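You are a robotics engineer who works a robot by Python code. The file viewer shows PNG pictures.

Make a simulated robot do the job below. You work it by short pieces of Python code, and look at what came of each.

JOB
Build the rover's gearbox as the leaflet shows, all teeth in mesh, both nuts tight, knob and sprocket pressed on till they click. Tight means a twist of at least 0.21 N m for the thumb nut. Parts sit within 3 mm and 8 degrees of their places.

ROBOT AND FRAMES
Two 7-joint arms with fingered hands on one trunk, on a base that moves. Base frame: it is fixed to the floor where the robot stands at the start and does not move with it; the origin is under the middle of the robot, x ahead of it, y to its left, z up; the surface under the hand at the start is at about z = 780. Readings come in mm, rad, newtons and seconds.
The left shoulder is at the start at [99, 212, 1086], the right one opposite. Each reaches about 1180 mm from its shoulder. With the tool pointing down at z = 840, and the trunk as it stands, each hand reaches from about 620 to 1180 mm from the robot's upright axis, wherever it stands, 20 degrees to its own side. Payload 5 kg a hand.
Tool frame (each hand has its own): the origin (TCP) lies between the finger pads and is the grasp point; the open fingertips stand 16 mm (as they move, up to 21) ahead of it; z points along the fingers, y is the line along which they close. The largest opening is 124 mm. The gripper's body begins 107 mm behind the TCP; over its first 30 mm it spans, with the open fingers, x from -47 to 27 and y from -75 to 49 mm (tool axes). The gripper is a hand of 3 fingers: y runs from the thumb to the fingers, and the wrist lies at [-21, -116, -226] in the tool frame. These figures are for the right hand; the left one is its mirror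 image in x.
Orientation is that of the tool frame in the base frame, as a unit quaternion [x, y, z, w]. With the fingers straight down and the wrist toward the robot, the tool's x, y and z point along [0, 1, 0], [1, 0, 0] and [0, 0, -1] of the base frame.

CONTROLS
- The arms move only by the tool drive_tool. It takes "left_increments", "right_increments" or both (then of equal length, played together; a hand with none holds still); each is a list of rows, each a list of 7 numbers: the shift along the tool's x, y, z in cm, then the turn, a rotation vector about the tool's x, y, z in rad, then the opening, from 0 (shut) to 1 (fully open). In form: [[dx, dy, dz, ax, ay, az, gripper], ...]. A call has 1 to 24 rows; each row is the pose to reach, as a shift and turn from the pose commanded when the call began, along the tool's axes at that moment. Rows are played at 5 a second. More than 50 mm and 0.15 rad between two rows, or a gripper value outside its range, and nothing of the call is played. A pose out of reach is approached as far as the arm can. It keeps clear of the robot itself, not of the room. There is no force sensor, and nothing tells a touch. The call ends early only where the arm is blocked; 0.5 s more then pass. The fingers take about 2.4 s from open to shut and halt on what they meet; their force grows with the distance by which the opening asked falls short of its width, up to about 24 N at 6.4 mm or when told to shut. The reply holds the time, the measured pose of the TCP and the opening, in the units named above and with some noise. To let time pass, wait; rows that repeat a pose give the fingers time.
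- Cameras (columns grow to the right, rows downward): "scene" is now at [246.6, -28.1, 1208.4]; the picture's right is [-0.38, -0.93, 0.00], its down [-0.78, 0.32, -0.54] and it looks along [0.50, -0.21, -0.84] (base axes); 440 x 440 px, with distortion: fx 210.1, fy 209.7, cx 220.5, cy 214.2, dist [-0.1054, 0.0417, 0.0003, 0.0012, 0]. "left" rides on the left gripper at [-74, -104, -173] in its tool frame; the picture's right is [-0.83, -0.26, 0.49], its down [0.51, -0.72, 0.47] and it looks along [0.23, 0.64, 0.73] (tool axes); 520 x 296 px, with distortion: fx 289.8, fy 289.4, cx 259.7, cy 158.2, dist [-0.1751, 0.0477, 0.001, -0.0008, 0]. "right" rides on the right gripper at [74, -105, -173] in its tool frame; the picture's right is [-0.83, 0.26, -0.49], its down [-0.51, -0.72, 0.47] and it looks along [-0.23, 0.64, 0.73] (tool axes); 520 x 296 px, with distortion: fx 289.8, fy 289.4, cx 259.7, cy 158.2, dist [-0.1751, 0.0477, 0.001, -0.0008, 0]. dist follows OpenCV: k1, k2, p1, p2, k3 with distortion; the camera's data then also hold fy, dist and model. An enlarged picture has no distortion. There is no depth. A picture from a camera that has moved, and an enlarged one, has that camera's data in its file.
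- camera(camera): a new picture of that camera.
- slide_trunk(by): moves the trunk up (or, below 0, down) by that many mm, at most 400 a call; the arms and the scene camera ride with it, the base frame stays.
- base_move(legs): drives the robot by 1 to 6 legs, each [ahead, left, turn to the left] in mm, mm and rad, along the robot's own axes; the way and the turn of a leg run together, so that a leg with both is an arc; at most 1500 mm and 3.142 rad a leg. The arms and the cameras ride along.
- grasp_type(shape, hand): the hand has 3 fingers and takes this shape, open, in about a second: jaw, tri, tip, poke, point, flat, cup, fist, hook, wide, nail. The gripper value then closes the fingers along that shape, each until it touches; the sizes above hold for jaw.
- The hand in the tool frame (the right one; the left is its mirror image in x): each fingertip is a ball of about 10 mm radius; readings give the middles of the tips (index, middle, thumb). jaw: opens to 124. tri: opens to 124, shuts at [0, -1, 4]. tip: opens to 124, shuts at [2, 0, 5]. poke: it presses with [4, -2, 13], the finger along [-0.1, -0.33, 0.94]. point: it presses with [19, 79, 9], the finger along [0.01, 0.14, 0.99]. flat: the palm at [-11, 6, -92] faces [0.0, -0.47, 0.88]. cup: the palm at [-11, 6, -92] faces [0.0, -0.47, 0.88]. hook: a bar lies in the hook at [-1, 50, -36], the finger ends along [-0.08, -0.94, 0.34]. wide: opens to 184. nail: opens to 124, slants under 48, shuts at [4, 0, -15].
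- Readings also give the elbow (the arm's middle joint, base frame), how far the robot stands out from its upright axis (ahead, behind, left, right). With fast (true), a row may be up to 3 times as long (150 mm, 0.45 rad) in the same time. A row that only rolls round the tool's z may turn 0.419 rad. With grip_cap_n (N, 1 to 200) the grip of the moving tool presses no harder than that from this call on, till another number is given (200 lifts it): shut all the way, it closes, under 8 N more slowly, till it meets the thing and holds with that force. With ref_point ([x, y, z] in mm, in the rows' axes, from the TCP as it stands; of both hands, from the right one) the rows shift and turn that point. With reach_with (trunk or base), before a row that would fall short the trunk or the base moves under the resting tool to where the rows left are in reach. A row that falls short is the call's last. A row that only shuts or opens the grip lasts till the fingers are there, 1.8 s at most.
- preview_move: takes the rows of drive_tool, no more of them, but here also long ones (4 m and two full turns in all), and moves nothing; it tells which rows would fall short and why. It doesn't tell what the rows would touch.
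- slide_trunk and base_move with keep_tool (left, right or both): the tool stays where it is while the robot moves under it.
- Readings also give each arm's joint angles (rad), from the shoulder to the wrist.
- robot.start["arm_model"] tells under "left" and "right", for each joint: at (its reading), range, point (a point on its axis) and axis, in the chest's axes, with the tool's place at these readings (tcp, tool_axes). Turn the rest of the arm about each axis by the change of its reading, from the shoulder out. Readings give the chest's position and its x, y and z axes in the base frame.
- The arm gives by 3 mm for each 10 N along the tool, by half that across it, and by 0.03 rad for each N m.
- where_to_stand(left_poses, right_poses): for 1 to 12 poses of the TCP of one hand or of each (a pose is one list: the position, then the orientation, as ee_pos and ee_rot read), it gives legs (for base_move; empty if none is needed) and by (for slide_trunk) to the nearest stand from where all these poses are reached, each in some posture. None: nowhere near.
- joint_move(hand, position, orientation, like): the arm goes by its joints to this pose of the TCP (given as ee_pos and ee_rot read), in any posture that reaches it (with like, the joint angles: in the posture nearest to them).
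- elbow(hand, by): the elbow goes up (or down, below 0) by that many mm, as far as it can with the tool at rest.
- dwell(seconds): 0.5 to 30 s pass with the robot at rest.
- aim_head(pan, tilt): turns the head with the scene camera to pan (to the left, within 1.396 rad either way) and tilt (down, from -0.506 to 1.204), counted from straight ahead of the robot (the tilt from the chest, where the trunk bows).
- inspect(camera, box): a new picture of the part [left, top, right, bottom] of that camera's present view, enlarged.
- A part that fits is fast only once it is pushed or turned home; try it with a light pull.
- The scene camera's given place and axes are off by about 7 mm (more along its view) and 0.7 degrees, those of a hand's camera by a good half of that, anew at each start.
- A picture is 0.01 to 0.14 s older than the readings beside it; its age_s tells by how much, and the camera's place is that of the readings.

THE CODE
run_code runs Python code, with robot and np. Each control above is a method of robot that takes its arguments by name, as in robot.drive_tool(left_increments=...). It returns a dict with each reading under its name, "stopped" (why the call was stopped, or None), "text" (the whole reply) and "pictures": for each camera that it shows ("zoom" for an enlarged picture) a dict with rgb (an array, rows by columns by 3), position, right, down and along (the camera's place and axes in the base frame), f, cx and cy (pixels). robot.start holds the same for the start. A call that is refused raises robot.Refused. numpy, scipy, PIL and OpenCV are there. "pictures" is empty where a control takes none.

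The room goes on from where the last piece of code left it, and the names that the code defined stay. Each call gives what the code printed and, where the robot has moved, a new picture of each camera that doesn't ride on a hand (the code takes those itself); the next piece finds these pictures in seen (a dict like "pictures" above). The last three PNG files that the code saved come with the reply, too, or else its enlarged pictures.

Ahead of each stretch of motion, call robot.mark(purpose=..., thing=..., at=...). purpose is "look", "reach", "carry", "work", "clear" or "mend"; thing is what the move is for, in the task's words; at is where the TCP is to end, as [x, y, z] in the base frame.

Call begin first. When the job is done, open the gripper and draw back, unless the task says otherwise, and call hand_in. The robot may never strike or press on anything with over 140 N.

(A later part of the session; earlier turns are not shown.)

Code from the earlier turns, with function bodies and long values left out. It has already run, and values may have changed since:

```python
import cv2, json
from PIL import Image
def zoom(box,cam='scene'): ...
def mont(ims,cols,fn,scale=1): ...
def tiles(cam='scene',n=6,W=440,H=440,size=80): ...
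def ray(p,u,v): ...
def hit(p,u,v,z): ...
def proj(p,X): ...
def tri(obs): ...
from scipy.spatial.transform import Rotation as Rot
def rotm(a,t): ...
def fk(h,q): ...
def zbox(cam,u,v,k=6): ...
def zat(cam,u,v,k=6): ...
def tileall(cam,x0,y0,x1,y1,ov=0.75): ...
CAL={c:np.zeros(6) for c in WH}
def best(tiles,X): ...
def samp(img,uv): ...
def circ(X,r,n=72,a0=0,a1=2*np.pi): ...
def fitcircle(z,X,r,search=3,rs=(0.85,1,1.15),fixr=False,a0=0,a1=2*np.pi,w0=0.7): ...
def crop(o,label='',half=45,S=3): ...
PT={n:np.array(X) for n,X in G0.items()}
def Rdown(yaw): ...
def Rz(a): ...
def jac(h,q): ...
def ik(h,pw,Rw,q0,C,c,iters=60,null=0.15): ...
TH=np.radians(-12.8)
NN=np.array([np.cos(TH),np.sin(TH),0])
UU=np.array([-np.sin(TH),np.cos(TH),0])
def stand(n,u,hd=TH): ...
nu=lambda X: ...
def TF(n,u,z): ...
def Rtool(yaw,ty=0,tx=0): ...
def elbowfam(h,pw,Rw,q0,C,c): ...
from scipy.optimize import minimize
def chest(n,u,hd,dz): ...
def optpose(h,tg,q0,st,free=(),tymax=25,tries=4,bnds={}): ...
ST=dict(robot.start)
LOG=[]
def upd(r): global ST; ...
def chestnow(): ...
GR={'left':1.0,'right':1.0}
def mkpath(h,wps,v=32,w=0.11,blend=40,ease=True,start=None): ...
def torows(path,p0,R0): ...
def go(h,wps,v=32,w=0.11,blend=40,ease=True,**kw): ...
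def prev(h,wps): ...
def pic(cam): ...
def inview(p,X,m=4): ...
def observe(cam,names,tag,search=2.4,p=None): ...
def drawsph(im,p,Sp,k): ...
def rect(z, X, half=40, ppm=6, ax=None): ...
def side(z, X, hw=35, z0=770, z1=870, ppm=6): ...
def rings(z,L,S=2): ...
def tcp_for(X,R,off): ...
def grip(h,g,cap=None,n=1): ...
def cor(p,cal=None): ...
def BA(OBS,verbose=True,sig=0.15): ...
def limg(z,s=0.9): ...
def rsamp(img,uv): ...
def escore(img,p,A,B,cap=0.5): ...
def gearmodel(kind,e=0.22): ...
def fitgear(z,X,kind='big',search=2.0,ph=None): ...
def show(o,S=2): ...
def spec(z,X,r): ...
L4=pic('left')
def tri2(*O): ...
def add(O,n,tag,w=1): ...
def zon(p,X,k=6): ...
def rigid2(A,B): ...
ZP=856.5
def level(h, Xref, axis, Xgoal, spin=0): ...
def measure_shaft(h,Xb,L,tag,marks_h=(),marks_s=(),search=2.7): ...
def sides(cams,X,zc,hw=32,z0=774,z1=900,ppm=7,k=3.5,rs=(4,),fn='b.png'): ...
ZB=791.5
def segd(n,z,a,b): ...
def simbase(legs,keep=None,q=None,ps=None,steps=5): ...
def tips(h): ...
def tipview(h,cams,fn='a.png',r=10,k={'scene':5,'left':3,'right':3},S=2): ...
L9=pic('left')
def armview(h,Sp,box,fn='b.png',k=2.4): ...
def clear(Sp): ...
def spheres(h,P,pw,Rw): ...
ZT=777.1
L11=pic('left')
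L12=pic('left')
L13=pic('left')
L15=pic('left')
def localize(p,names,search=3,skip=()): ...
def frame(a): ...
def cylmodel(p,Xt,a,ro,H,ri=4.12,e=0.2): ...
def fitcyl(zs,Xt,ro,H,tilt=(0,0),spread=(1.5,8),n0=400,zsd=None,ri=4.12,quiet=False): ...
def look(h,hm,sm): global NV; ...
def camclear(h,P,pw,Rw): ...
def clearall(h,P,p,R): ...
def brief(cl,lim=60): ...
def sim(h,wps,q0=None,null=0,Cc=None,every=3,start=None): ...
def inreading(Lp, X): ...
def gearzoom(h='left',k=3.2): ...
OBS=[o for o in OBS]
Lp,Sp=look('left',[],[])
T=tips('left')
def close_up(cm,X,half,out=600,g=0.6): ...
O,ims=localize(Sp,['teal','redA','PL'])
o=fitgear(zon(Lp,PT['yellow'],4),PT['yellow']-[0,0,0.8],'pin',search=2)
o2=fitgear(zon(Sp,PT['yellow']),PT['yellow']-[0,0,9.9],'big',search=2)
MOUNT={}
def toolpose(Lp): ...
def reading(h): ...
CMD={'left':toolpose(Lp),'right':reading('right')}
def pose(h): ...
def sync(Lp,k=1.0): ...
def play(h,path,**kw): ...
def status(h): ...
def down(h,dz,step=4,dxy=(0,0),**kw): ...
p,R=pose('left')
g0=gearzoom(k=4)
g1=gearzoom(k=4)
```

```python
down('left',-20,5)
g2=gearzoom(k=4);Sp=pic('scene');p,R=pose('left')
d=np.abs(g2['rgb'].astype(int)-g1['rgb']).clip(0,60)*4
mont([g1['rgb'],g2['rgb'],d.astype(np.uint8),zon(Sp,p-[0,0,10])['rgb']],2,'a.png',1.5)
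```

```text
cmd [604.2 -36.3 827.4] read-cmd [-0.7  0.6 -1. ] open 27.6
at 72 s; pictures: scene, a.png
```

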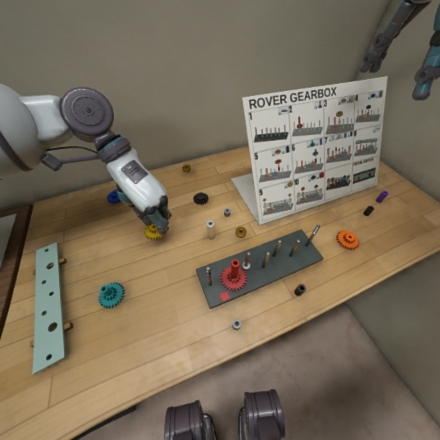

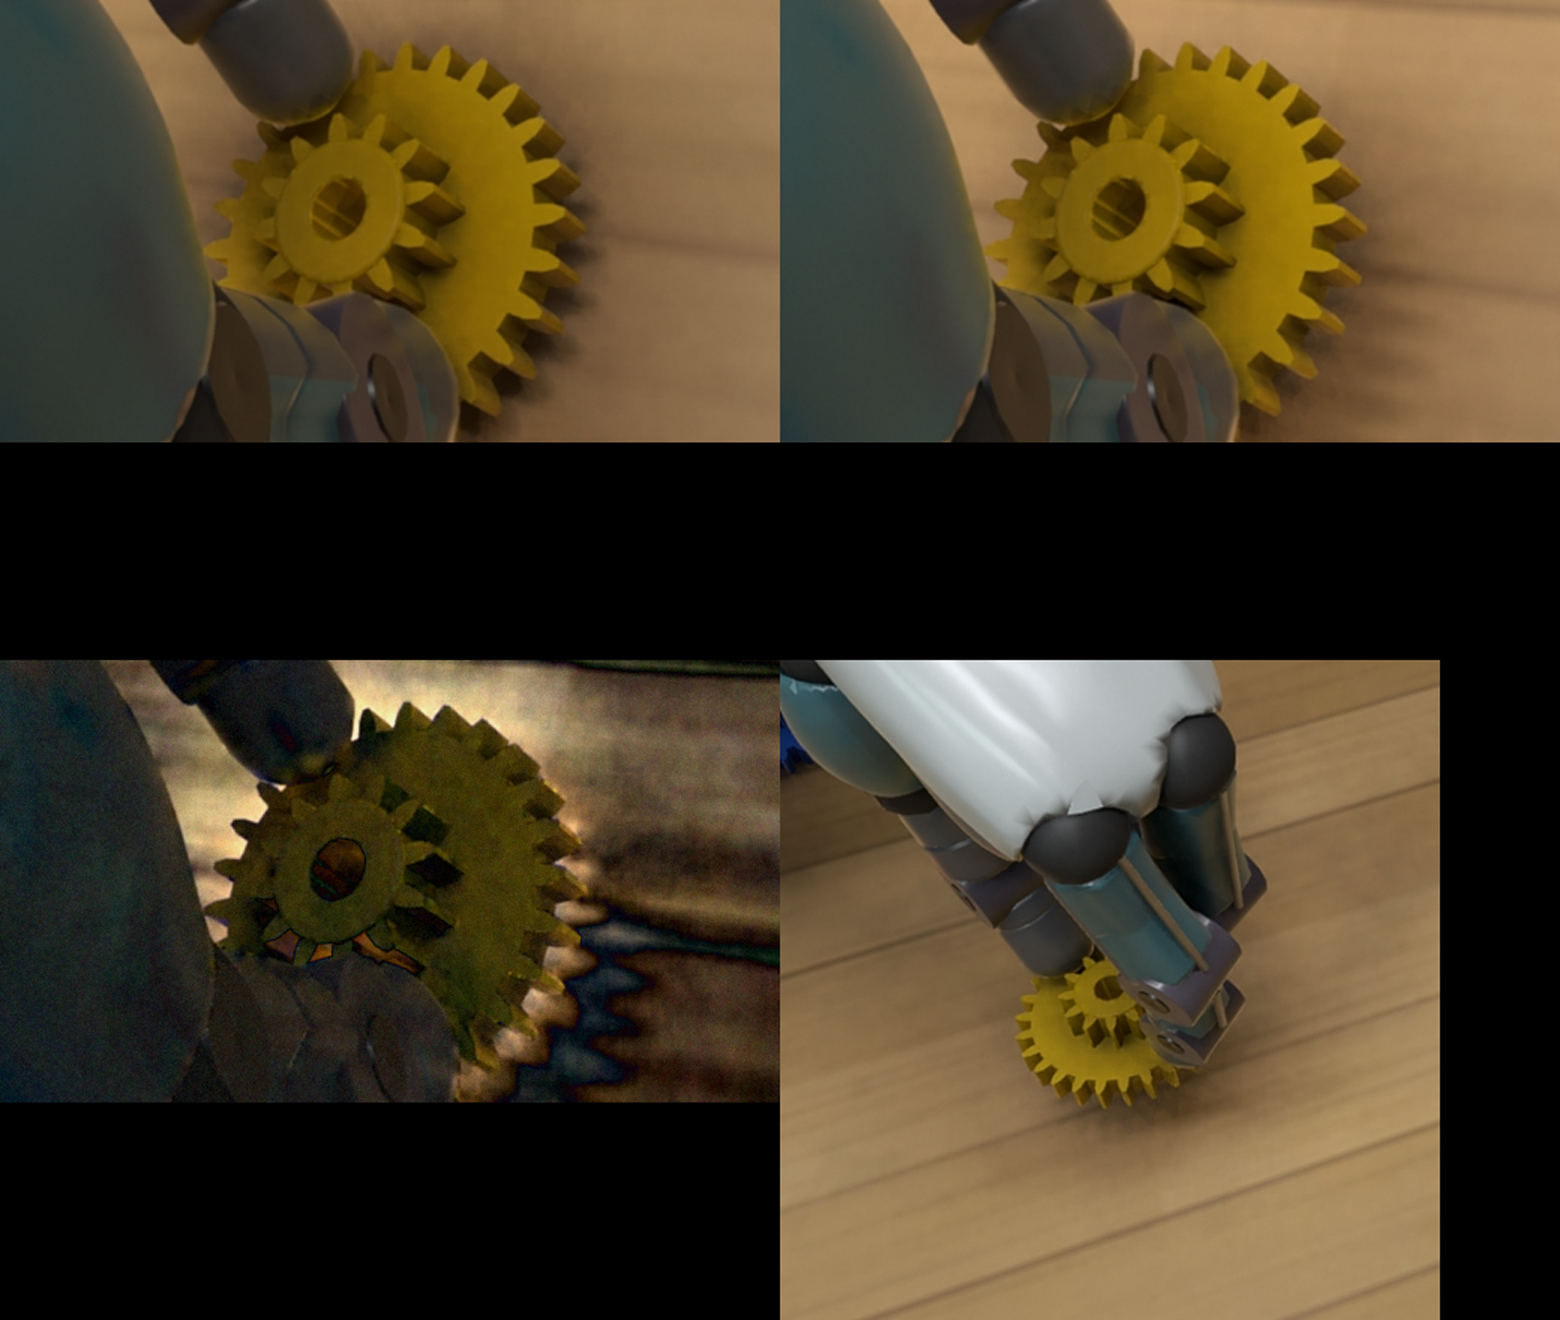

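```python
def attached(z,ps=None):
    h=z['cam'];p,R=pose(h) if ps is None else ps;t,Rm=MOUNT[h];c=CAL[h];Rn=R@Rm;q=dict(z)
    q['position']=p+R@t+Rn@c[:3];q['right'],q['down'],q['along']=(Rn@Rot.from_rotvec(c[3:]).as_matrix()).T;q['fixed']=True;return q
def fullgear(e,shaft=None):
    A,B,_=gearmodel('big',e);A2,B2,_=gearmodel('pin',e);L=[(A+[0,0,8],B+[0,0,8]),(A2+[0,0,17.1],B2+[0,0,17.1])]
    zt=17.9 if shaft is None else shaft
    L.append((circ([0,0,zt],4.15-e,60),circ([0,0,zt],4.15+e,60)))
    ro=9.4 if shaft is None else 7.5
    L.append((circ([0,0,zt],ro-e,40),circ([0,0,zt],ro+e,40)))
    return np.vstack([a for a,b in L]),np.vstack([b for a,b in L])
def fitgear6(zs,Xb,th=None,shaft=None,zsd=0.4,spread=1.5,tsd=2.0,quiet=False):
    # Xb: bottom centre; th: angle of the common tooth of both wheels
    P=[cor(z) for z in zs];I=[limg(z,0.9) for z in zs];Xb=np.array(Xb,float);M={e:fullgear(e,shaft) for e in(0.6,0.4,0.22)}
    def un(x): return Xb+x[:3],Rot.from_rotvec([x[3]/20,x[4]/20,0]).as_matrix()@Rz(x[5]/25)
    def sc(x,e=0.22):
        X,R=un(x);A,B=M[e];return -np.mean([escore(im,p,A@R.T+X,B@R.T+X,cap=0.35) for im,p in zip(I,P)])+0.003*(x[2]/zsd)**2
    if th is None:
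        ob=fitgear(zs[0],Xb+[0,0,8],'big',search=spread*1.4);X0=ob['X']-Xb-[0,0,8]
        th=min([ob['ph']+k*2*np.pi/26 for k in range(13)],key=lambda t:sc(np.r_[X0,0,0,t*25],0.4))
    else: X0=np.zeros(3)
    rng=np.random.default_rng(0);x0=np.r_[X0,0,0,th*25];sd=np.array([spread*.5,spread*.5,zsd,tsd*.35,tsd*.35,0.4])
    C=x0+rng.normal(size=(300,6))*sd;C[0]=x0
    for e in(0.6,0.4,0.4,0.22):
        s=np.array([sc(c,e) for c in C]);el=C[np.argsort(s)[:15]]
        C=np.vstack([el,el[rng.integers(15,size=150)]+rng.normal(size=(150,6))*(el.std(0)*0.6+0.03)])
    fs=[minimize(sc,c,method='Nelder-Mead',options=dict(xatol=0.01,fatol=1e-5,maxfev=500,initial_simplex=c+np.r_[np.zeros((1,6)),np.eye(6)*0.15])) for c in el[:2]]
    f=min(fs,key=lambda f:f.fun);X,R=un(f.x);ims=[];A,B=M[0.22]
    for z,p in zip(zs,P):
        ring=proj(p,((A+B)/2)@R.T+X);u,v=(ring.min(0)+ring.max(0))/2;hf=int(np.ptp(ring,axis=0).max()*0.56)+3;S_=max(1,round(350/hf))
        ims.append(cv2.resize(crop(dict(z=z,u=u,v=v,ring=ring),half=hf,S=S_),(700,700),interpolation=cv2.INTER_AREA))
    if not quiet: print('bottom',X.round(2),'tilt',np.degrees(R[:2,2]).round(2),'theta',np.degrees(f.x[5]/25).round(2),'score',round(-f.fun,3))
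    return X,R,ims
def theta(R): return np.arctan2(R[1,0],R[0,0])
p,R=pose('left');Xg=p+R@[-2.8,-0.8,7.24+17.1]
Xy,Ry,i1=fitgear6([attached(gearzoom(k=3.6))],Xg)
Sp['tag']='s24';localize(Sp,['teal','redA','PL'])
Xr,Rr,i2=fitgear6([zon(Sp,np.r_[PT['P1'][:2],830],5)],np.r_[PT['P1'][:2],ZB],shaft=78.1,spread=0.5,tsd=0.3,zsd=0.2)
mont(i1+i2,2,'a.png')
def meshspin(Rg,Pprev,Pthis,thprev):
    # turn (rad, within half a tooth) that brings the held gear into mesh
    d=PT[Pthis]-PT[Pprev];b=np.arctan2(d[1],d[0]);per=2*np.pi/26;pp=2*np.pi/12
    a=(thprev-b+pp/2)%pp-pp/2;want=b+np.pi-12/26*a+per/2
    return (want-theta(Rg)+per/2)%per-per/2
THP={'P1':theta(Rr)}
sp=meshspin(Ry,'P1','P2',THP['P1']);yaw0=np.degrees(np.arctan2(R[1,1],R[0,1])-TH);print(np.degrees(sp),[round(yaw0+np.degrees(sp)+k*360/26,1) for k in range(-5,0)])
```

```text
bottom [604.43 -32.97 803.19] tilt [-1.   -0.81] theta 6.62 score 0.577
s24 delta [-0.04  0.01  0.04  0.01  0.01  0.04] {'teal': 0.03, 'redA': 0.02, 'PL': 0.03}
bottom [ 402.78 -120.33  791.53] tilt [-0.05  0.06] theta 98.4 score 0.713
2.8975717329685633 [np.float64(-211.9), np.float64(-198.1), np.float64(-184.2), np.float64(-170.4), np.float64(-156.6)]
at 72 s; pictures: a.png
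```

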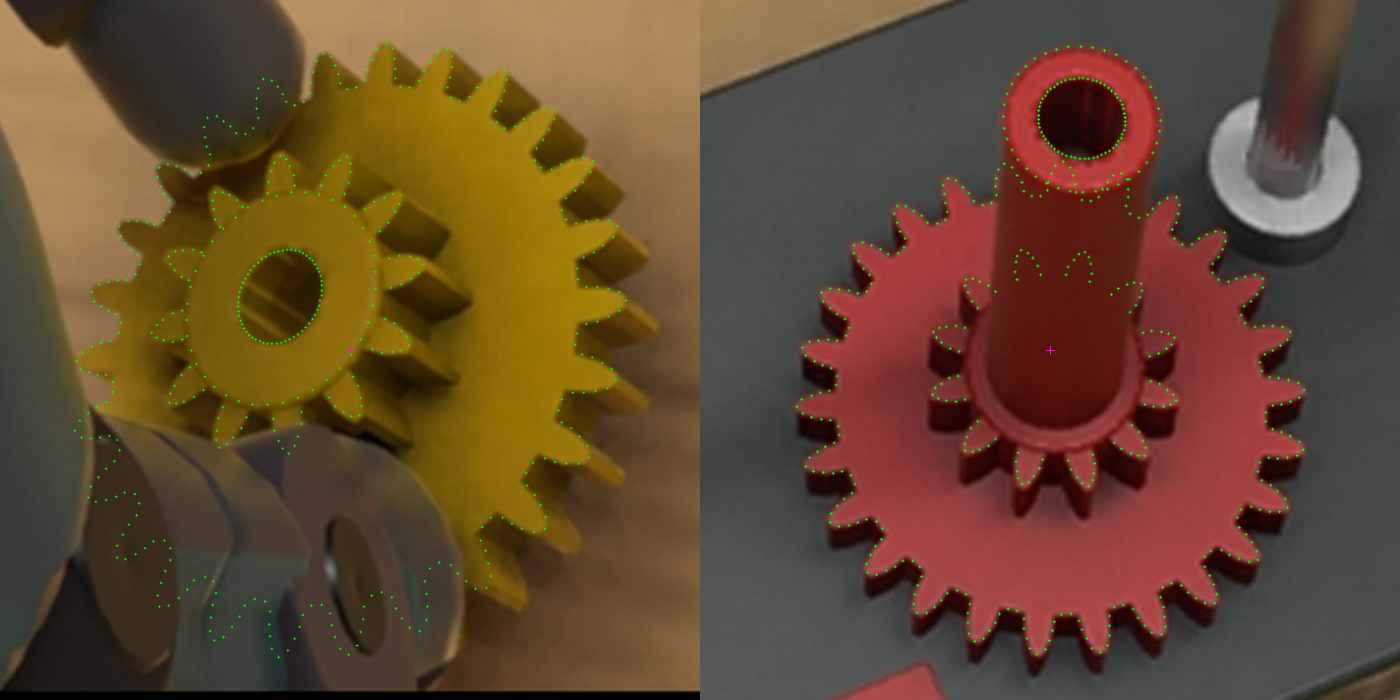

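```python
spin=sp-3*2*np.pi/26
tg,Rt=level('left',Xy,Ry[:,2],np.r_[PT['P2'][:2],ZP+5],spin)
p,R=pose('left');Rm=Rot.from_rotvec(0.5*Rot.from_matrix(Rt@R.T).as_rotvec()).as_matrix()@R
wps=[(p+[0,0,55],),(TF(510,10,915),Rm),(tg+[0,0,28],Rt),(tg,)]
q=sim('left',wps+[(tg-[0,0,61],)],every=4)
```

```text
0 [597.  99. 840.] err 0 marg 0.50 [ 2.32  0.89 -1.77  2.02  2.22 -1.23 -1.33] E [ 581.  568. 1123.] {'cam': (25, 0)}
4 [543.  43. 903.] err 0 marg 0.47 [ 2.38  0.74 -1.7   2.05  2.32 -1.3  -1.32] E [ 610.  508. 1153.] {'cam': (17, 0)}
8 [461. -38. 914.] err 0 marg 0.48 [ 2.37  0.48 -1.65  2.03  2.36 -1.34 -1.4 ] E [ 645.  386. 1163.] {'cam': (13, 0)}
12 [433. -67. 835.] err 0 marg 0.50 [ 2.28  0.36 -1.72  2.02  2.25 -1.3  -1.47] E [ 655.  331. 1122.] {'cam': (20, 0)}
13 [433. -67. 825.] err 0 marg 0.50 [ 2.27  0.36 -1.74  2.01  2.24 -1.29 -1.47] E [ 656.  330. 1116.] {'cam': (21, 0)}
min {'leaf': 75, 'leaf2': 122, 'wall': 110, 'side': 548, 'low': 181, 'cam': 12} margin 0.46 err 0.0
at 72 s; pictures: none, as the robot has not moved
```

```python
HELD={}
def hold(h,X,Rg): p,R=pose(h);HELD[h]=(R.T@(X-p),R.T@Rg)
def held(h): p,R=pose(h);return p+R@HELD[h][0],R@HELD[h][1]
hold('left',Xy,Ry)
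r=go('left',wps,v=26,w=0.09,blend=40)
Lp,Sp=look('left',['redA','PL','grey2'],['redA','PL','grey2','PR'])
sync(Lp)
X,Rg_=held('left');print('expected',X.round(2),np.degrees(theta(Rg_)))
Xy,Ry,i1=fitgear6([zon(Lp,X+[0,0,8],3.6)],X,th=theta(Rg_))
Xy2,Ry2,i2=fitgear6([zon(Sp,X+[0,0,8],5.5)],X,th=theta(Rg_))
mont(i1+i2,2,'a.png');print(PT['P2'],np.degrees(meshspin(Ry,'P1','P2',THP['P1'])))
Image.fromarray(cv2.resize(Lp['rgb'],None,fx=2,fy=2,interpolation=cv2.INTER_CUBIC)).save('b.png')
```

```text
left cmd [ 407.2 -160.8  885.8] read-cmd [ 0.7  0.  -1.3] nu [432.7 -66.6] yaw 175.8 tilt [0.42 1.07] open 27.6 q [ 2.344  0.372 -1.667  2.018  2.337 -1.339 -1.445] E [ 653.  335. 1147.] {'cam': (14, 0)} t 75.7
l24 delta [-0.34 -0.11 -0.17  0.37 -0.05  1.1 ] {'redA': 0.31, 'PL': 0.24, 'grey2': 0.03}
s24 delta [-0.1  -0.06  0.04  0.09 -0.06 -0.  ] {'redA': 0.05, 'PL': 0.07, 'grey2': 0.06, 'PR': 0.03}
sync [ 0.15 -0.55 -1.84] [-0.06  0.34  0.22]
expected [ 408.88 -158.95  859.65] -31.802174462983793
bottom [ 409.   -158.99  859.76] tilt [ 0.08 -0.17] theta -32.08 score 0.63
bottom [ 409.61 -159.1   859.71] tilt [ 0.02 -0.69] theta -32.15 score 0.462
[ 408.88610034 -158.37444264  856.5       ] 0.05068720581570462
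at 76 s; pictures: scene, c.png, a.png, b.png
```

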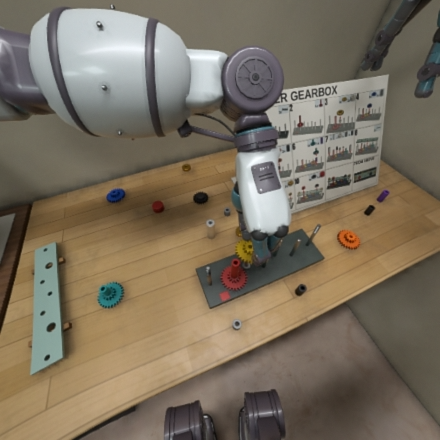

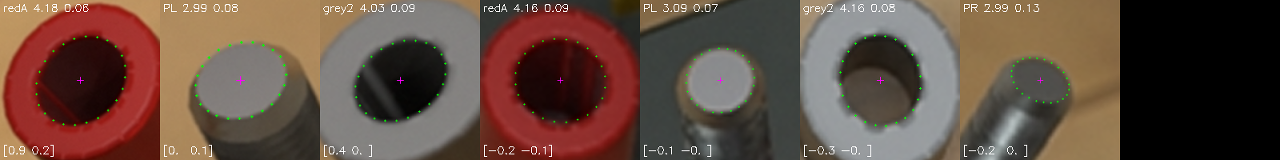

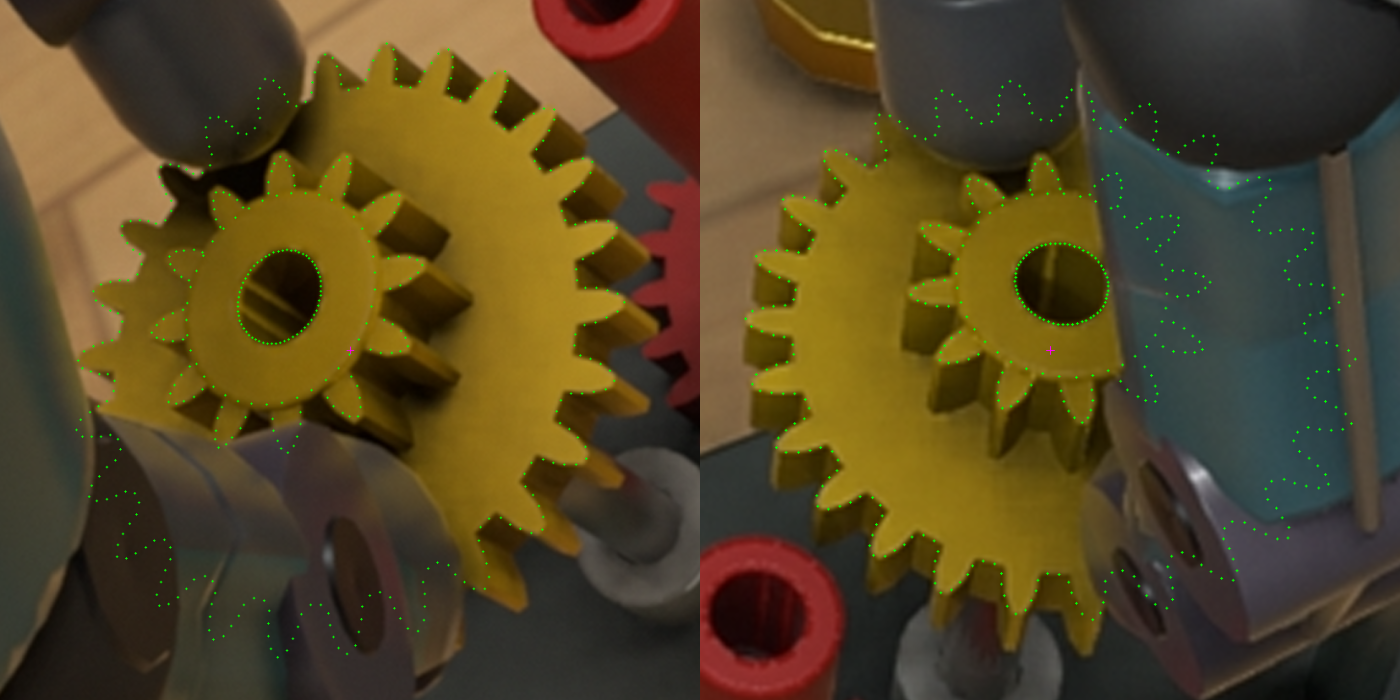

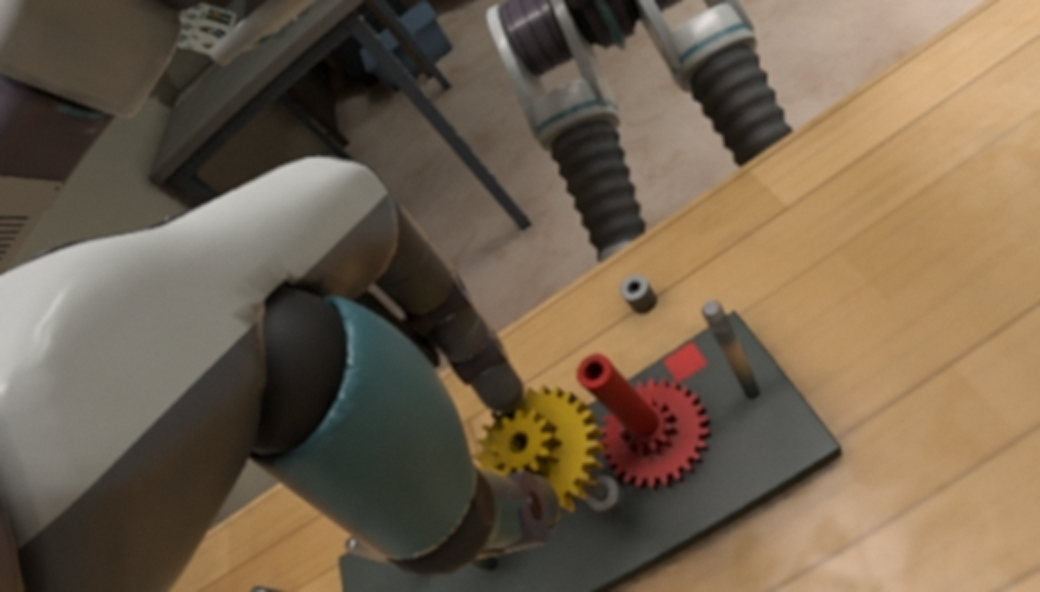

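```python
def shifted(z0,z1):
    # median image shift (zoomed px) of the held part between two hand camera zooms
    a=cv2.cvtColor(z0['rgb'],cv2.COLOR_RGB2GRAY);b=cv2.cvtColor(z1['rgb'],cv2.COLOR_RGB2GRAY);return a,b
def checkheld(h,k=3.6,shaft=None):
    X,Rg_=held(h);z=attached(gearzoom(h,k));X1,R1,i1=fitgear6([z],X,th=theta(Rg_),shaft=shaft,spread=0.8,quiet=True)
    d=X1-X;print('slip',d.round(2),'tilt',np.degrees(R1[:2,2]).round(2),'turn',np.degrees(theta(R1)-theta(Rg_)).round(2),'bottom',X1.round(1));return np.linalg.norm(d),i1
hold('left',Xy,Ry)
down('left',16,3,dxy=(-0.35,0.45))
d,i1=checkheld('left')
if d<0.6:
    down('left',33,7);d,i2=checkheld('left');i1+=i2
mont(i1,2,'a.png')
Lp,Sp=look('left',[],[]);X,_=held('left')
mont([zon(Lp,np.r_[(PT['P1']+PT['P2'])[:2]/2,812],4)['rgb'],zon(Sp,np.r_[(PT['P1']+PT['P2'])[:2]/2,825],5)['rgb']],2,'b.png',1.6)
```

```text
cmd [ 407.  -160.9  868. ] read-cmd [-0.3  0.5  3. ] open 28.1
slip [0.47 0.74 0.16] tilt [ 0.06 -0.55] turn -0.49 bottom [ 409.1 -157.8  843.9]
at 77 s; pictures: scene, a.png, b.png
```

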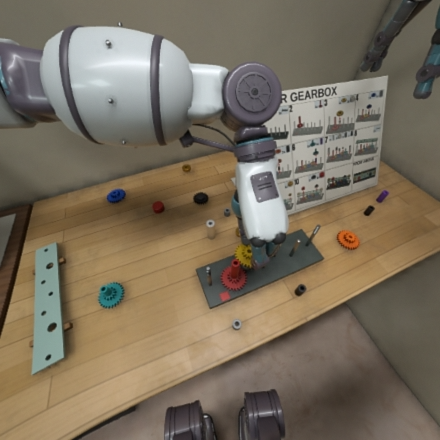

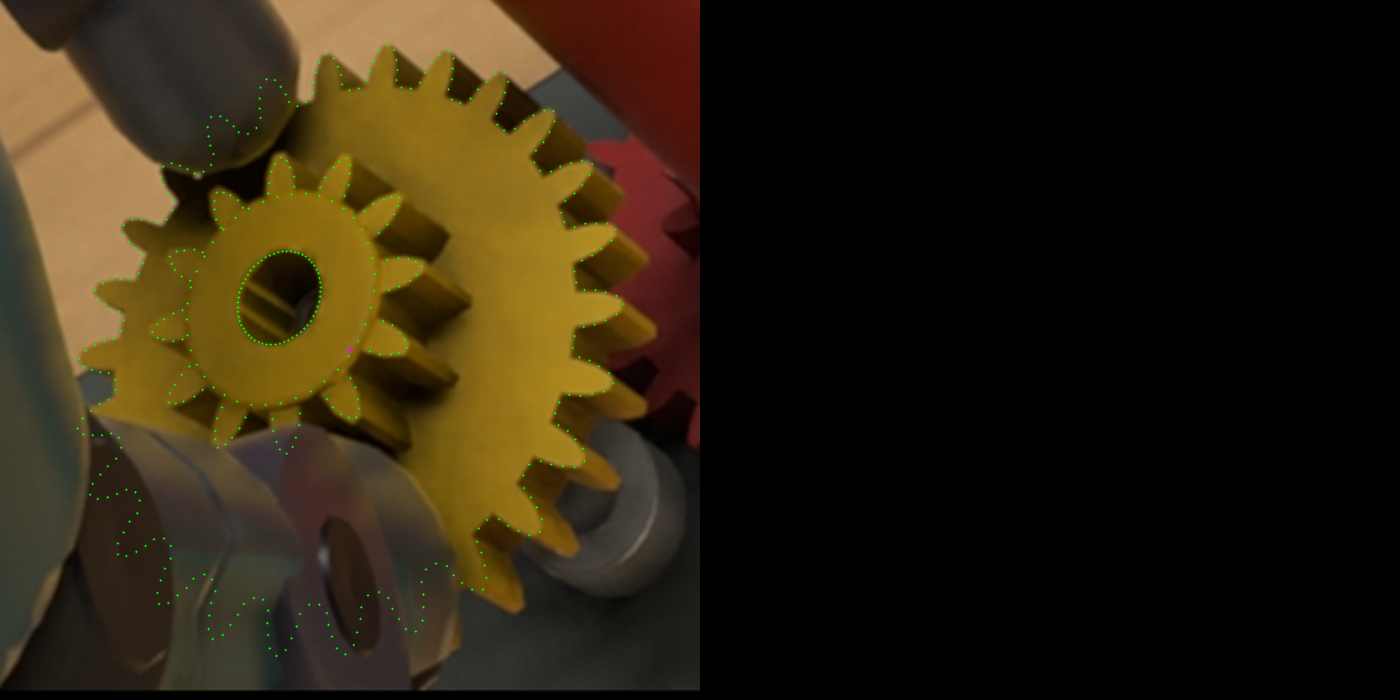

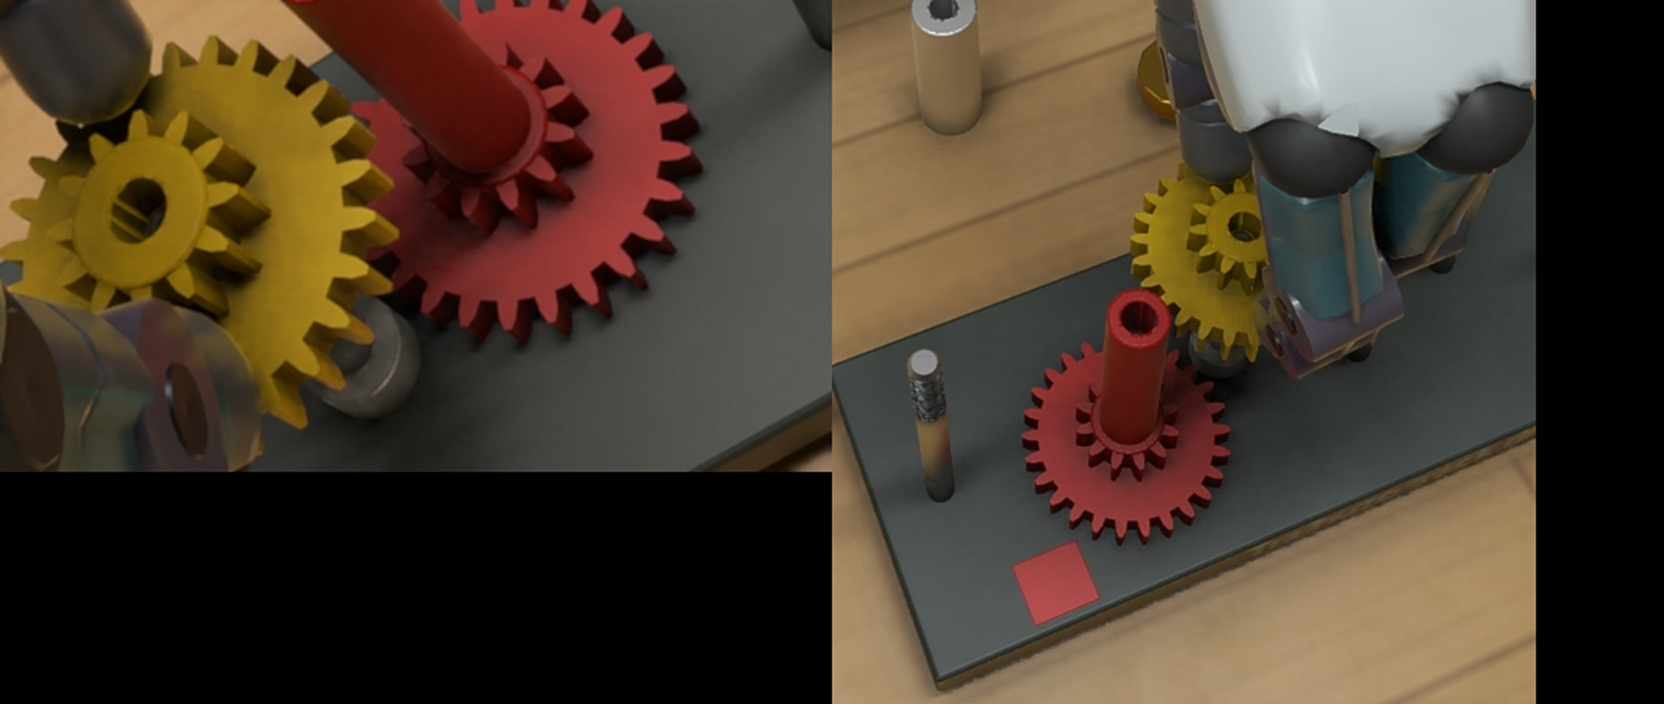

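```python
localize(Lp,['redA','PL','grey2']);localize(Sp,['redA','PL','grey2','PR'])
pt,Rt_=toolpose(Lp);print('true-cmd',(pt-pose('left')[0]).round(2))
X,Rg_=held('left')
Xy,Ry,i1=fitgear6([zon(Lp,X+[0,0,8],3.6),zon(Sp,X+[0,0,8],5.5)],X,th=theta(Rg_),zsd=2)
print(PT['P2'],np.degrees(meshspin(Ry,'P1','P2',THP['P1'])));mont(i1,2,'a.png',0.8)
```

```text
l25 delta [ 1.3   0.78  0.   -0.37  0.11  0.95] {'redA': 0.2, 'PL': 0.3, 'grey2': 0.06}
s25 delta [-0.08 -0.04  0.17  0.08 -0.07  0.09] {'redA': 0.06, 'PL': 0.03, 'grey2': 0.08, 'PR': 0.07}
true-cmd [ 0.19 -0.59  1.87]
bottom [ 409.11 -158.46  845.4 ] tilt [-0.05 -0.45] theta -32.6 score 0.545
[ 408.88610034 -158.37444264  856.5       ] 0.5771549097155505
at 77 s; pictures: a.png
```

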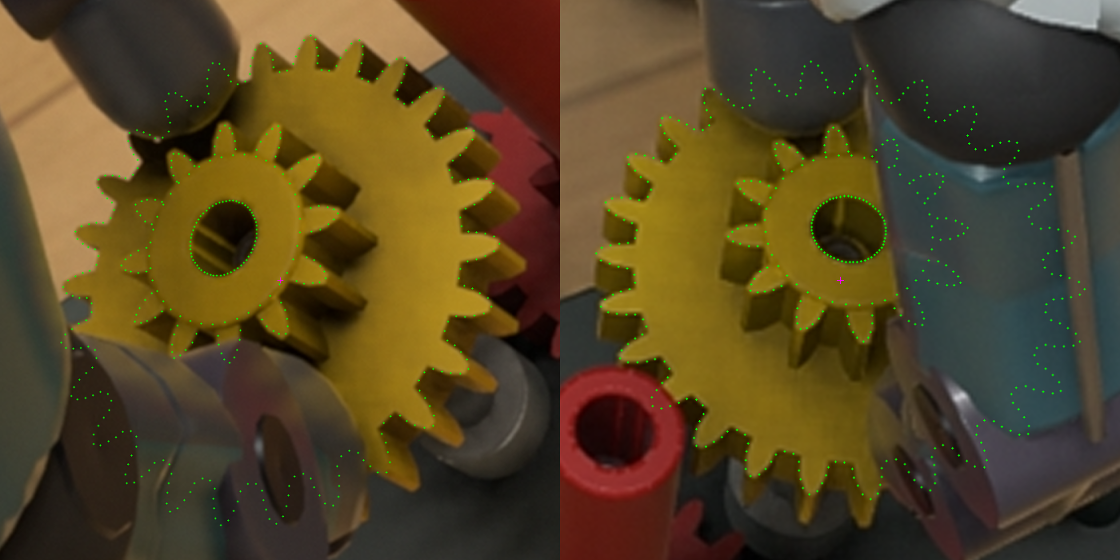

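```python
def spinabout(h,X,ang,d=(0,0,0)):
    p,R=pose(h);Q=Rz(ang);return np.array(X)+Q@(p-X)+np.array(d),Q@R
hold('left',Xy-[0,0,1.0],Ry)
p1,R1=spinabout('left',Xy,np.radians(0.5),(0.3,0.7,-3))
play('left',[(p1-[0,0,k],R1,0) for k in(0,5,12,19,25,29,31)])
Lp,Sp=look('left',['redA','PL','grey2'],['redA','PL','grey2','PR'])
pt,Rt_=toolpose(Lp);print('true-cmd',(pt-pose('left')[0]).round(2),'read-cmd',reading('left')[0]-pose('left')[0])
X,Rg_=held('left');print(X)
Xy,Ry,i1=fitgear6([zon(Lp,X+[0,0,8],3.6),zon(Sp,X+[0,0,8],5.5)],X,th=theta(Rg_),zsd=2)
Xr,Rr,i2=fitgear6([zon(Sp,np.r_[PT['P1'][:2],830],5)],np.r_[PT['P1'][:2],ZB],th=THP['P1'],shaft=78.1,spread=0.5,tsd=0.3,zsd=0.2)
THP['P1']=theta(Rr)
print(PT['P2'],np.degrees(meshspin(Ry,'P1','P2',THP['P1'])));mont(i1,2,'a.png',0.9)
```

```text
l26 delta [-0.42  0.05 -0.8  -0.19  0.01  1.21] {'redA': 0.4, 'PL': 0.23, 'grey2': 0.06}
s26 delta [-0.04 -0.01  0.08  0.08 -0.02  0.01] {'redA': 0.07, 'PL': 0.14, 'grey2': 0.12, 'PR': 0.03}
true-cmd [-0.36 -0.52  1.33] read-cmd [ 0.46763094 -0.57414712  3.14046223]
[ 409.41035062 -157.76331286  810.40399265]
bottom [ 409.44 -157.89  812.05] tilt [0.02 0.44] theta -33.28 score 0.461
bottom [ 402.76 -120.32  791.52] tilt [-0.03  0.09] theta 98.42 score 0.661
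[ 408.88610034 -158.37444264  856.5       ] 1.2459355082491181
at 79 s; pictures: scene, c.png, a.png
```

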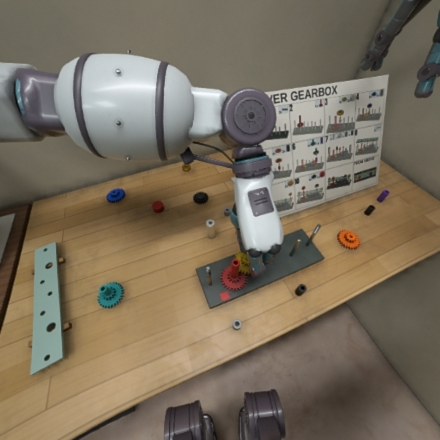

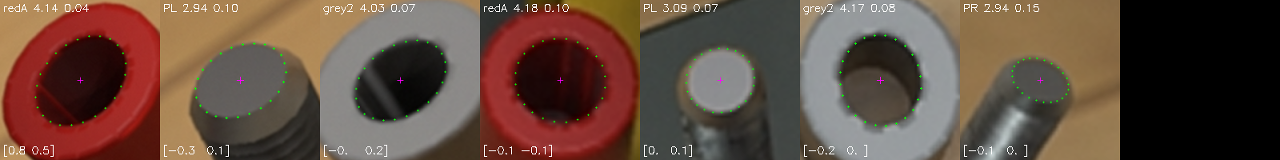

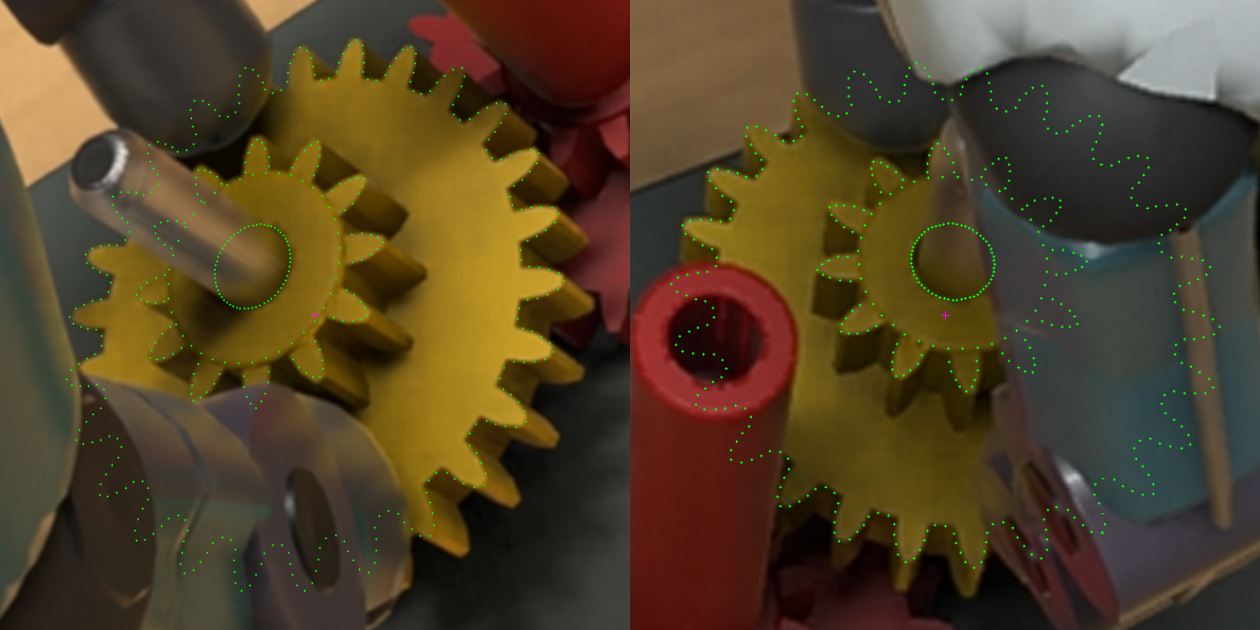

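```python
p1,R1=spinabout('left',Xy,np.radians(1.25),(-0.2,-0.2,-1))
play('left',[(p1-[0,0,k],R1,0) for k in(0,1,3.5,6,8.5,10)])
Lp,Sp=look('left',['redA','PL','grey2'],['redA','PL','grey2','PR'])
pt,Rt_=toolpose(Lp);print('true-cmd',(pt-pose('left')[0]).round(2),'read-cmd',reading('left')[0]-pose('left')[0])
X=np.r_[Xy[:2],801]
Xy,Ry,i1=fitgear6([zon(Lp,X+[0,0,8],3.6),zon(Sp,X+[0,0,8],5.5)],X,th=theta(Ry)+0.02,zsd=2)
print(PT['P2'],np.degrees(meshspin(Ry,'P1','P2',THP['P1'])));mont(i1,2,'a.png',0.9)
im,q,S_=close_up(Lp,np.r_[(PT['P1']*0.68+PT['P2']*0.32)[:2],808],140,800);Image.fromarray(im).save('b.png')
```

```text
l27 delta [-0.24 -0.11 -0.01 -0.75 -0.43  1.44] {'redA': 0.44, 'PL': 0.21, 'grey2': 0.1}
s27 delta [-0.02  0.    0.04  0.08  0.05  0.08] {'redA': 0.09, 'PL': 0.09, 'grey2': 0.14, 'PR': 0.08}
true-cmd [ 0.3  -0.62  1.81] read-cmd [-0.38374649 -0.32877178  2.44046223]
bottom [ 409.35 -158.14  800.69] tilt [ 0.24 -0.14] theta -32.14 score 0.451
[ 408.88610034 -158.37444264  856.5       ] 0.10353319075216863
at 81 s; pictures: scene, c.png, a.png, b.png
```

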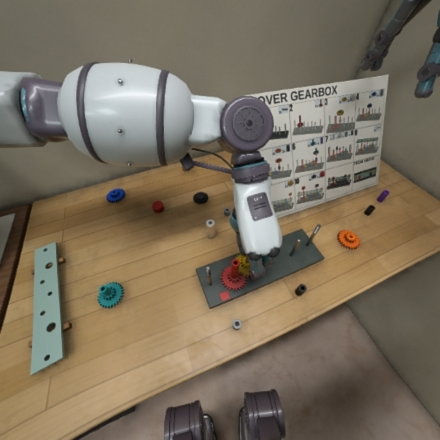

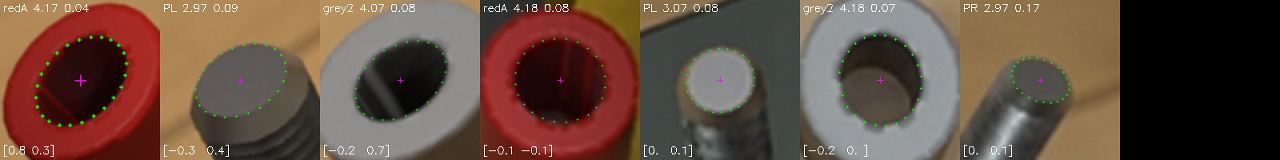

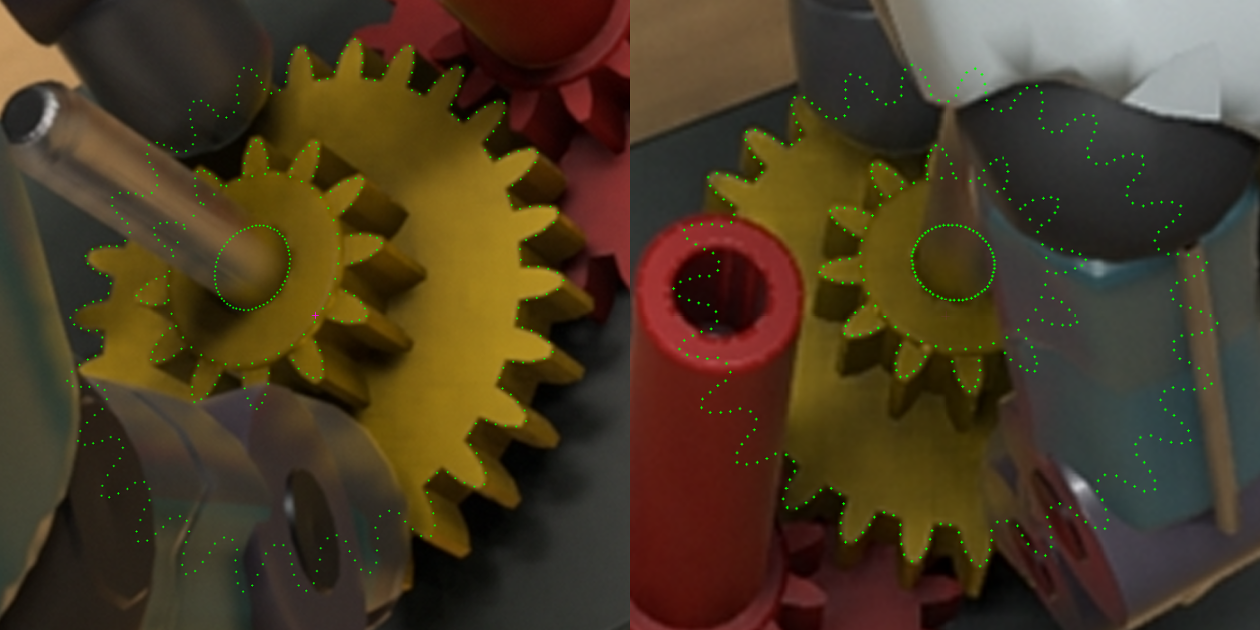

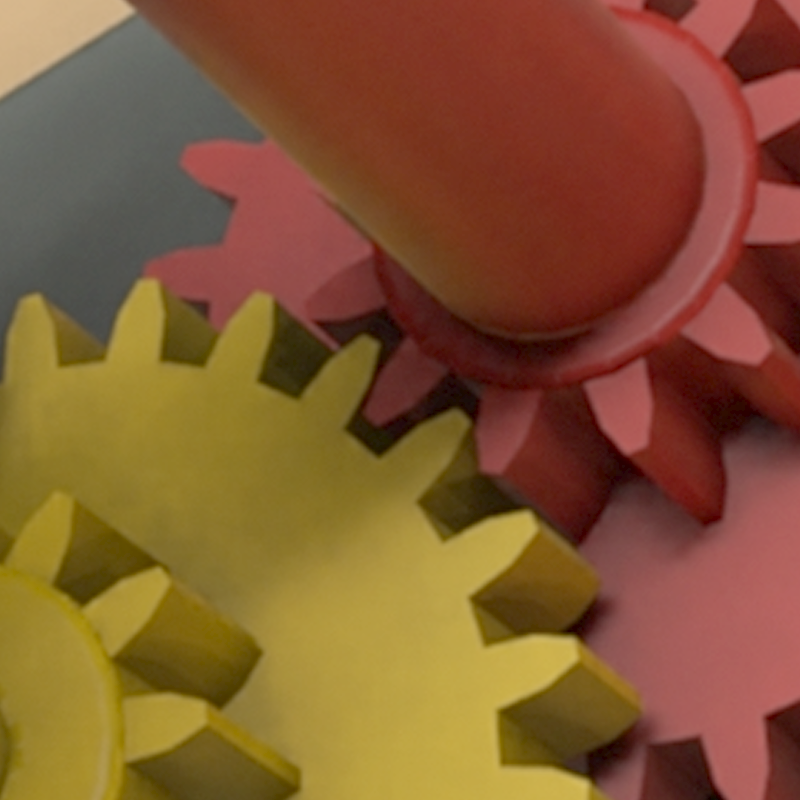

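```python
O1,_=localize(Lp,['redA','PL','grey2']);O2,_=localize(Sp,['redA','PL','grey2','PR']);OBS+=O1+O2
O1,_=localize(L15,[]) if False else ([],[])
sync(Lp,0.6)
THP['P2']=theta(Ry)
Rg=Rtool(-150);TIP=np.array([-2.3,-0.5,4.3])
tg=tcp_for(np.r_[PT['grey'][:2],ZT+13.5],Rg,TIP)
robot.mark(purpose='clear',thing='yellow gear',at=(pose('left')[0]+[0,0,65]).tolist())
grip('left',0.3,cap=200)
p,R=pose('left')
go('left',[(p+[0,0,62],)],v=22)
robot.mark(purpose='reach',thing='grey spacer',at=tg.tolist())
wps=[(TF(500,-75,892),Rtool(-170)),(tg+[0,0,70],Rg),(tg+[0,0,24],Rg,0.25)]
q=sim('left',wps+[(tg,)],every=9)
```

```text
l27 delta [-0.25 -0.11  0.01 -0.75 -0.44  1.45] {'redA': 0.43, 'PL': 0.21, 'grey2': 0.1}
s27 delta [-0.02  0.    0.03  0.07  0.04  0.07] {'redA': 0.08, 'PL': 0.09, 'grey2': 0.14, 'PR': 0.08}
sync [ 0.28 -0.62  1.8 ] [ 0.13 -0.06 -0.26]
left open 37.7 [[-0.3, 28.6, 4.9], [12.9, -5.2, -57.0], [0.2, -29.9, 3.2]] [406.9, -160.7, 825.3] t 81.7
left cmd [ 407.4 -160.8  886. ] read-cmd [ 0.  -0.9  1.1] nu [432.9 -66.6] yaw 177.6 tilt [0.5  1.36] open 37.2 q [ 2.339  0.379 -1.667  2.021  2.332 -1.325 -1.424] E [ 654.  338. 1147.] {'cam': (16, 0)} t 83.1
0 [446. -68. 887.] err 0 marg 0.51 [ 2.34  0.39 -1.67  2.01  2.33 -1.32 -1.41] E [ 653.  345. 1149.] {'cam': (16, 0)}
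8 [596. -91. 795.] err 0 marg 0.64 [ 2.26  0.47 -1.79  1.76  2.22 -1.13 -1.29] E [ 653.  380. 1105.] {'leaf': (6, 19), 'cam': (36, 0)}
min {'leaf': 6, 'leaf2': 116, 'wall': 105, 'side': 551, 'low': 154, 'cam': 16} margin 0.51 err 0.0
at 83 s; pictures: scene, 530_zoom.png, 531_zoom.png, 532_zoom.png
```

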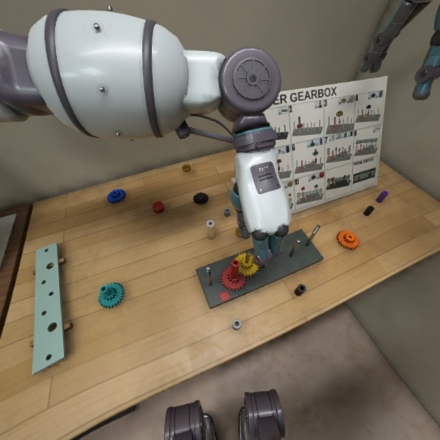

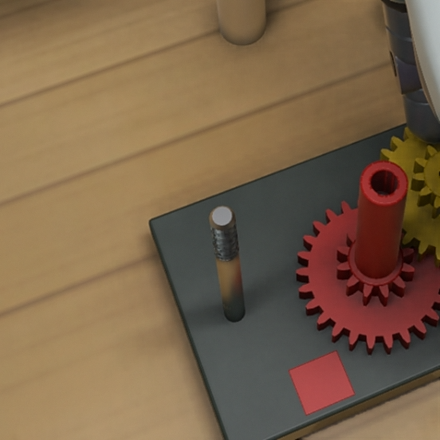

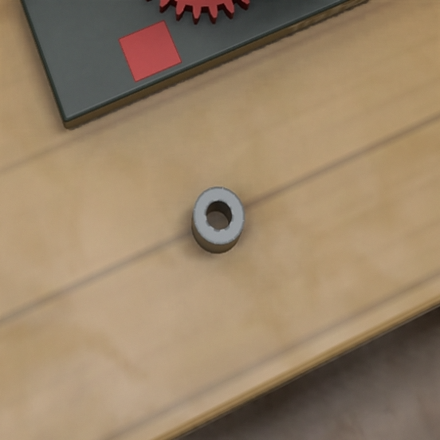

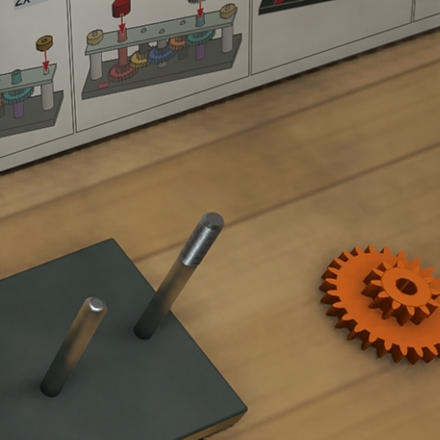

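```python
def scan(h,X,yaws,off=TIP,ty=0):
    C,c=chestnow()
    for yaw in yaws:
        Rw=Rtool(yaw,ty);pw=tcp_for(X,Rw,off);q,e,m,P=ik(h,pw,Rw,ST[h+'_joint angles'],C,c,iters=30,null=0)
        Sp_=spheres(h,P,pw,Rw)[10:];near={}
        for n,(rr,top) in OBST.items():
            d=np.hypot(np.maximum(np.linalg.norm(Sp_[:,:2]-PT[n][:2],axis=1)-rr,0),np.maximum(Sp_[:,2]-top,0))-Sp_[:,3]
            if d.min()<25 and np.linalg.norm(PT[n][:2]-X[:2])>5: near[n]=round(d.min())
        print(yaw,'err %.0f marg %.2f'%(e,m),brief(clearall(h,P,pw,Rw),45),near)
OBST=dict(PL=(4,872.4),PR=(4,872.4),P1=(7.5,870),P2=(4,856.5),P3=(4,856.5),P4=(4,856.5),P5=(4,856.5),pillar=(9.5,833),nut2=(14,791),sprk=(22,795),knob=(15,795),teal=(8,819),black1=(8.5,804),black2=(8.5,804),purple=(8.5,813),orange=(14,795),grey2=(8.5,795))
scan('left',np.r_[PT['grey'][:2],790.6],(-175,-168,-160,-150,-60,-40))
scan('left',np.r_[PT['grey2'][:2],790.6],(-200,-185,-170,-155))
```

```text
-175 err 0 marg 0.60 {'leaf': (9, 9), 'cam': (16, 0)} {'nut2': 18}
-168 err 0 marg 0.62 {'leaf': (18, 12), 'cam': (19, 0)} {'nut2': 18}
-160 err 0 marg 0.63 {'leaf': (14, 22), 'cam': (25, 0)} {'nut2': 18}
-150 err 0 marg 0.65 {'leaf': (6, 19), 'cam': (36, 0)} {'nut2': 20}
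-60 err 0 marg 0.31 {'leaf': (16, 13)} {'pillar': 14}
-40 err 0 marg 0.27 {'leaf': (25, 13)} {'pillar': 14}
-200 err 0 marg 0.24 {'cam': (25, 0)} {'P1': 10}
-185 err 0 marg 0.20 {'cam': (39, 0)} {'PL': 20, 'P1': 15}
-170 err 0 marg 0.16 {} {'PL': 17}
-155 err 0 marg 0.10 {} {'PL': 21}
at 83 s; pictures: none, as the robot has not moved
```

```python
Rg=Rtool(-165);tg=tcp_for(np.r_[PT['grey'][:2],ZT+13.3],Rg,TIP)
wps=[(TF(490,-68,888),Rtool(-172)),(tg+TF(-8,10,60),Rg),(tg+[0,0,22],Rg,0.25)]
q=sim('left',wps+[(tg,)],every=2)
r=go('left',wps,v=28,blend=40)
def locate(h,n,r=4.15,search=3):
    # the part's top hole as the hand's camera sees it, in commanded coordinates
    Lp=attached(pic(h));uv=inview(Lp,PT[n],0);z=attached(zat(h,*uv))
    o=fitcircle(z,PT[n],r,search=search,rs=(1,));print(n,'seen',o['X'].round(2),'d',(o['X']-PT[n])[:2].round(2),'r %.2f rms %.2f'%(o['r'],o['rms']));return o
o=locate('left','grey');mont([crop(o,half=140,S=2)],1,'a.png')
```

```text
0 [446. -67. 886.] err 0 marg 0.50 [ 2.34  0.39 -1.67  2.01  2.33 -1.32 -1.41] E [ 653.  346. 1149.] {'cam': (16, 0)}
2 [502. -70. 883.] err 0 marg 0.55 [ 2.35  0.44 -1.69  1.93  2.31 -1.31 -1.39] E [ 651.  367. 1149.] {'cam': (17, 0)}
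4 [556. -77. 865.] err 0 marg 0.56 [ 2.32  0.44 -1.71  1.81  2.3  -1.33 -1.43] E [ 652.  368. 1136.] {'leaf': (38, 9), 'cam': (15, 0)}
6 [593. -88. 828.] err 0 marg 0.59 [ 2.27  0.42 -1.74  1.71  2.27 -1.33 -1.48] E [ 655.  357. 1115.] {'leaf': (23, 12), 'cam': (18, 0)}
8 [595. -91. 795.] err 0 marg 0.62 [ 2.24  0.41 -1.76  1.69  2.24 -1.3  -1.51] E [ 656.  351. 1097.] {'leaf': (18, 22), 'cam': (21, 0)}
min {'leaf': 18, 'leaf2': 127, 'wall': 100, 'side': 556, 'low': 153, 'cam': 15} margin 0.50 err 0.0
left cmd [ 560.3 -220.6  816.7] read-cmd [0.1 1.2 0.6] nu [595.2 -91. ] yaw -165.0 tilt [-0.  0.] open 31.4 q [ 2.257  0.407 -1.742  1.689  2.251 -1.326 -1.487] E [ 655.  351. 1110.] {'leaf': (18, 12), 'cam': (19, 0)} t 85.6
grey seen [ 560.07 -218.11  794.98] d [-0.61  0.16] r 4.11 rms 0.06
at 86 s; pictures: scene, a.png
```

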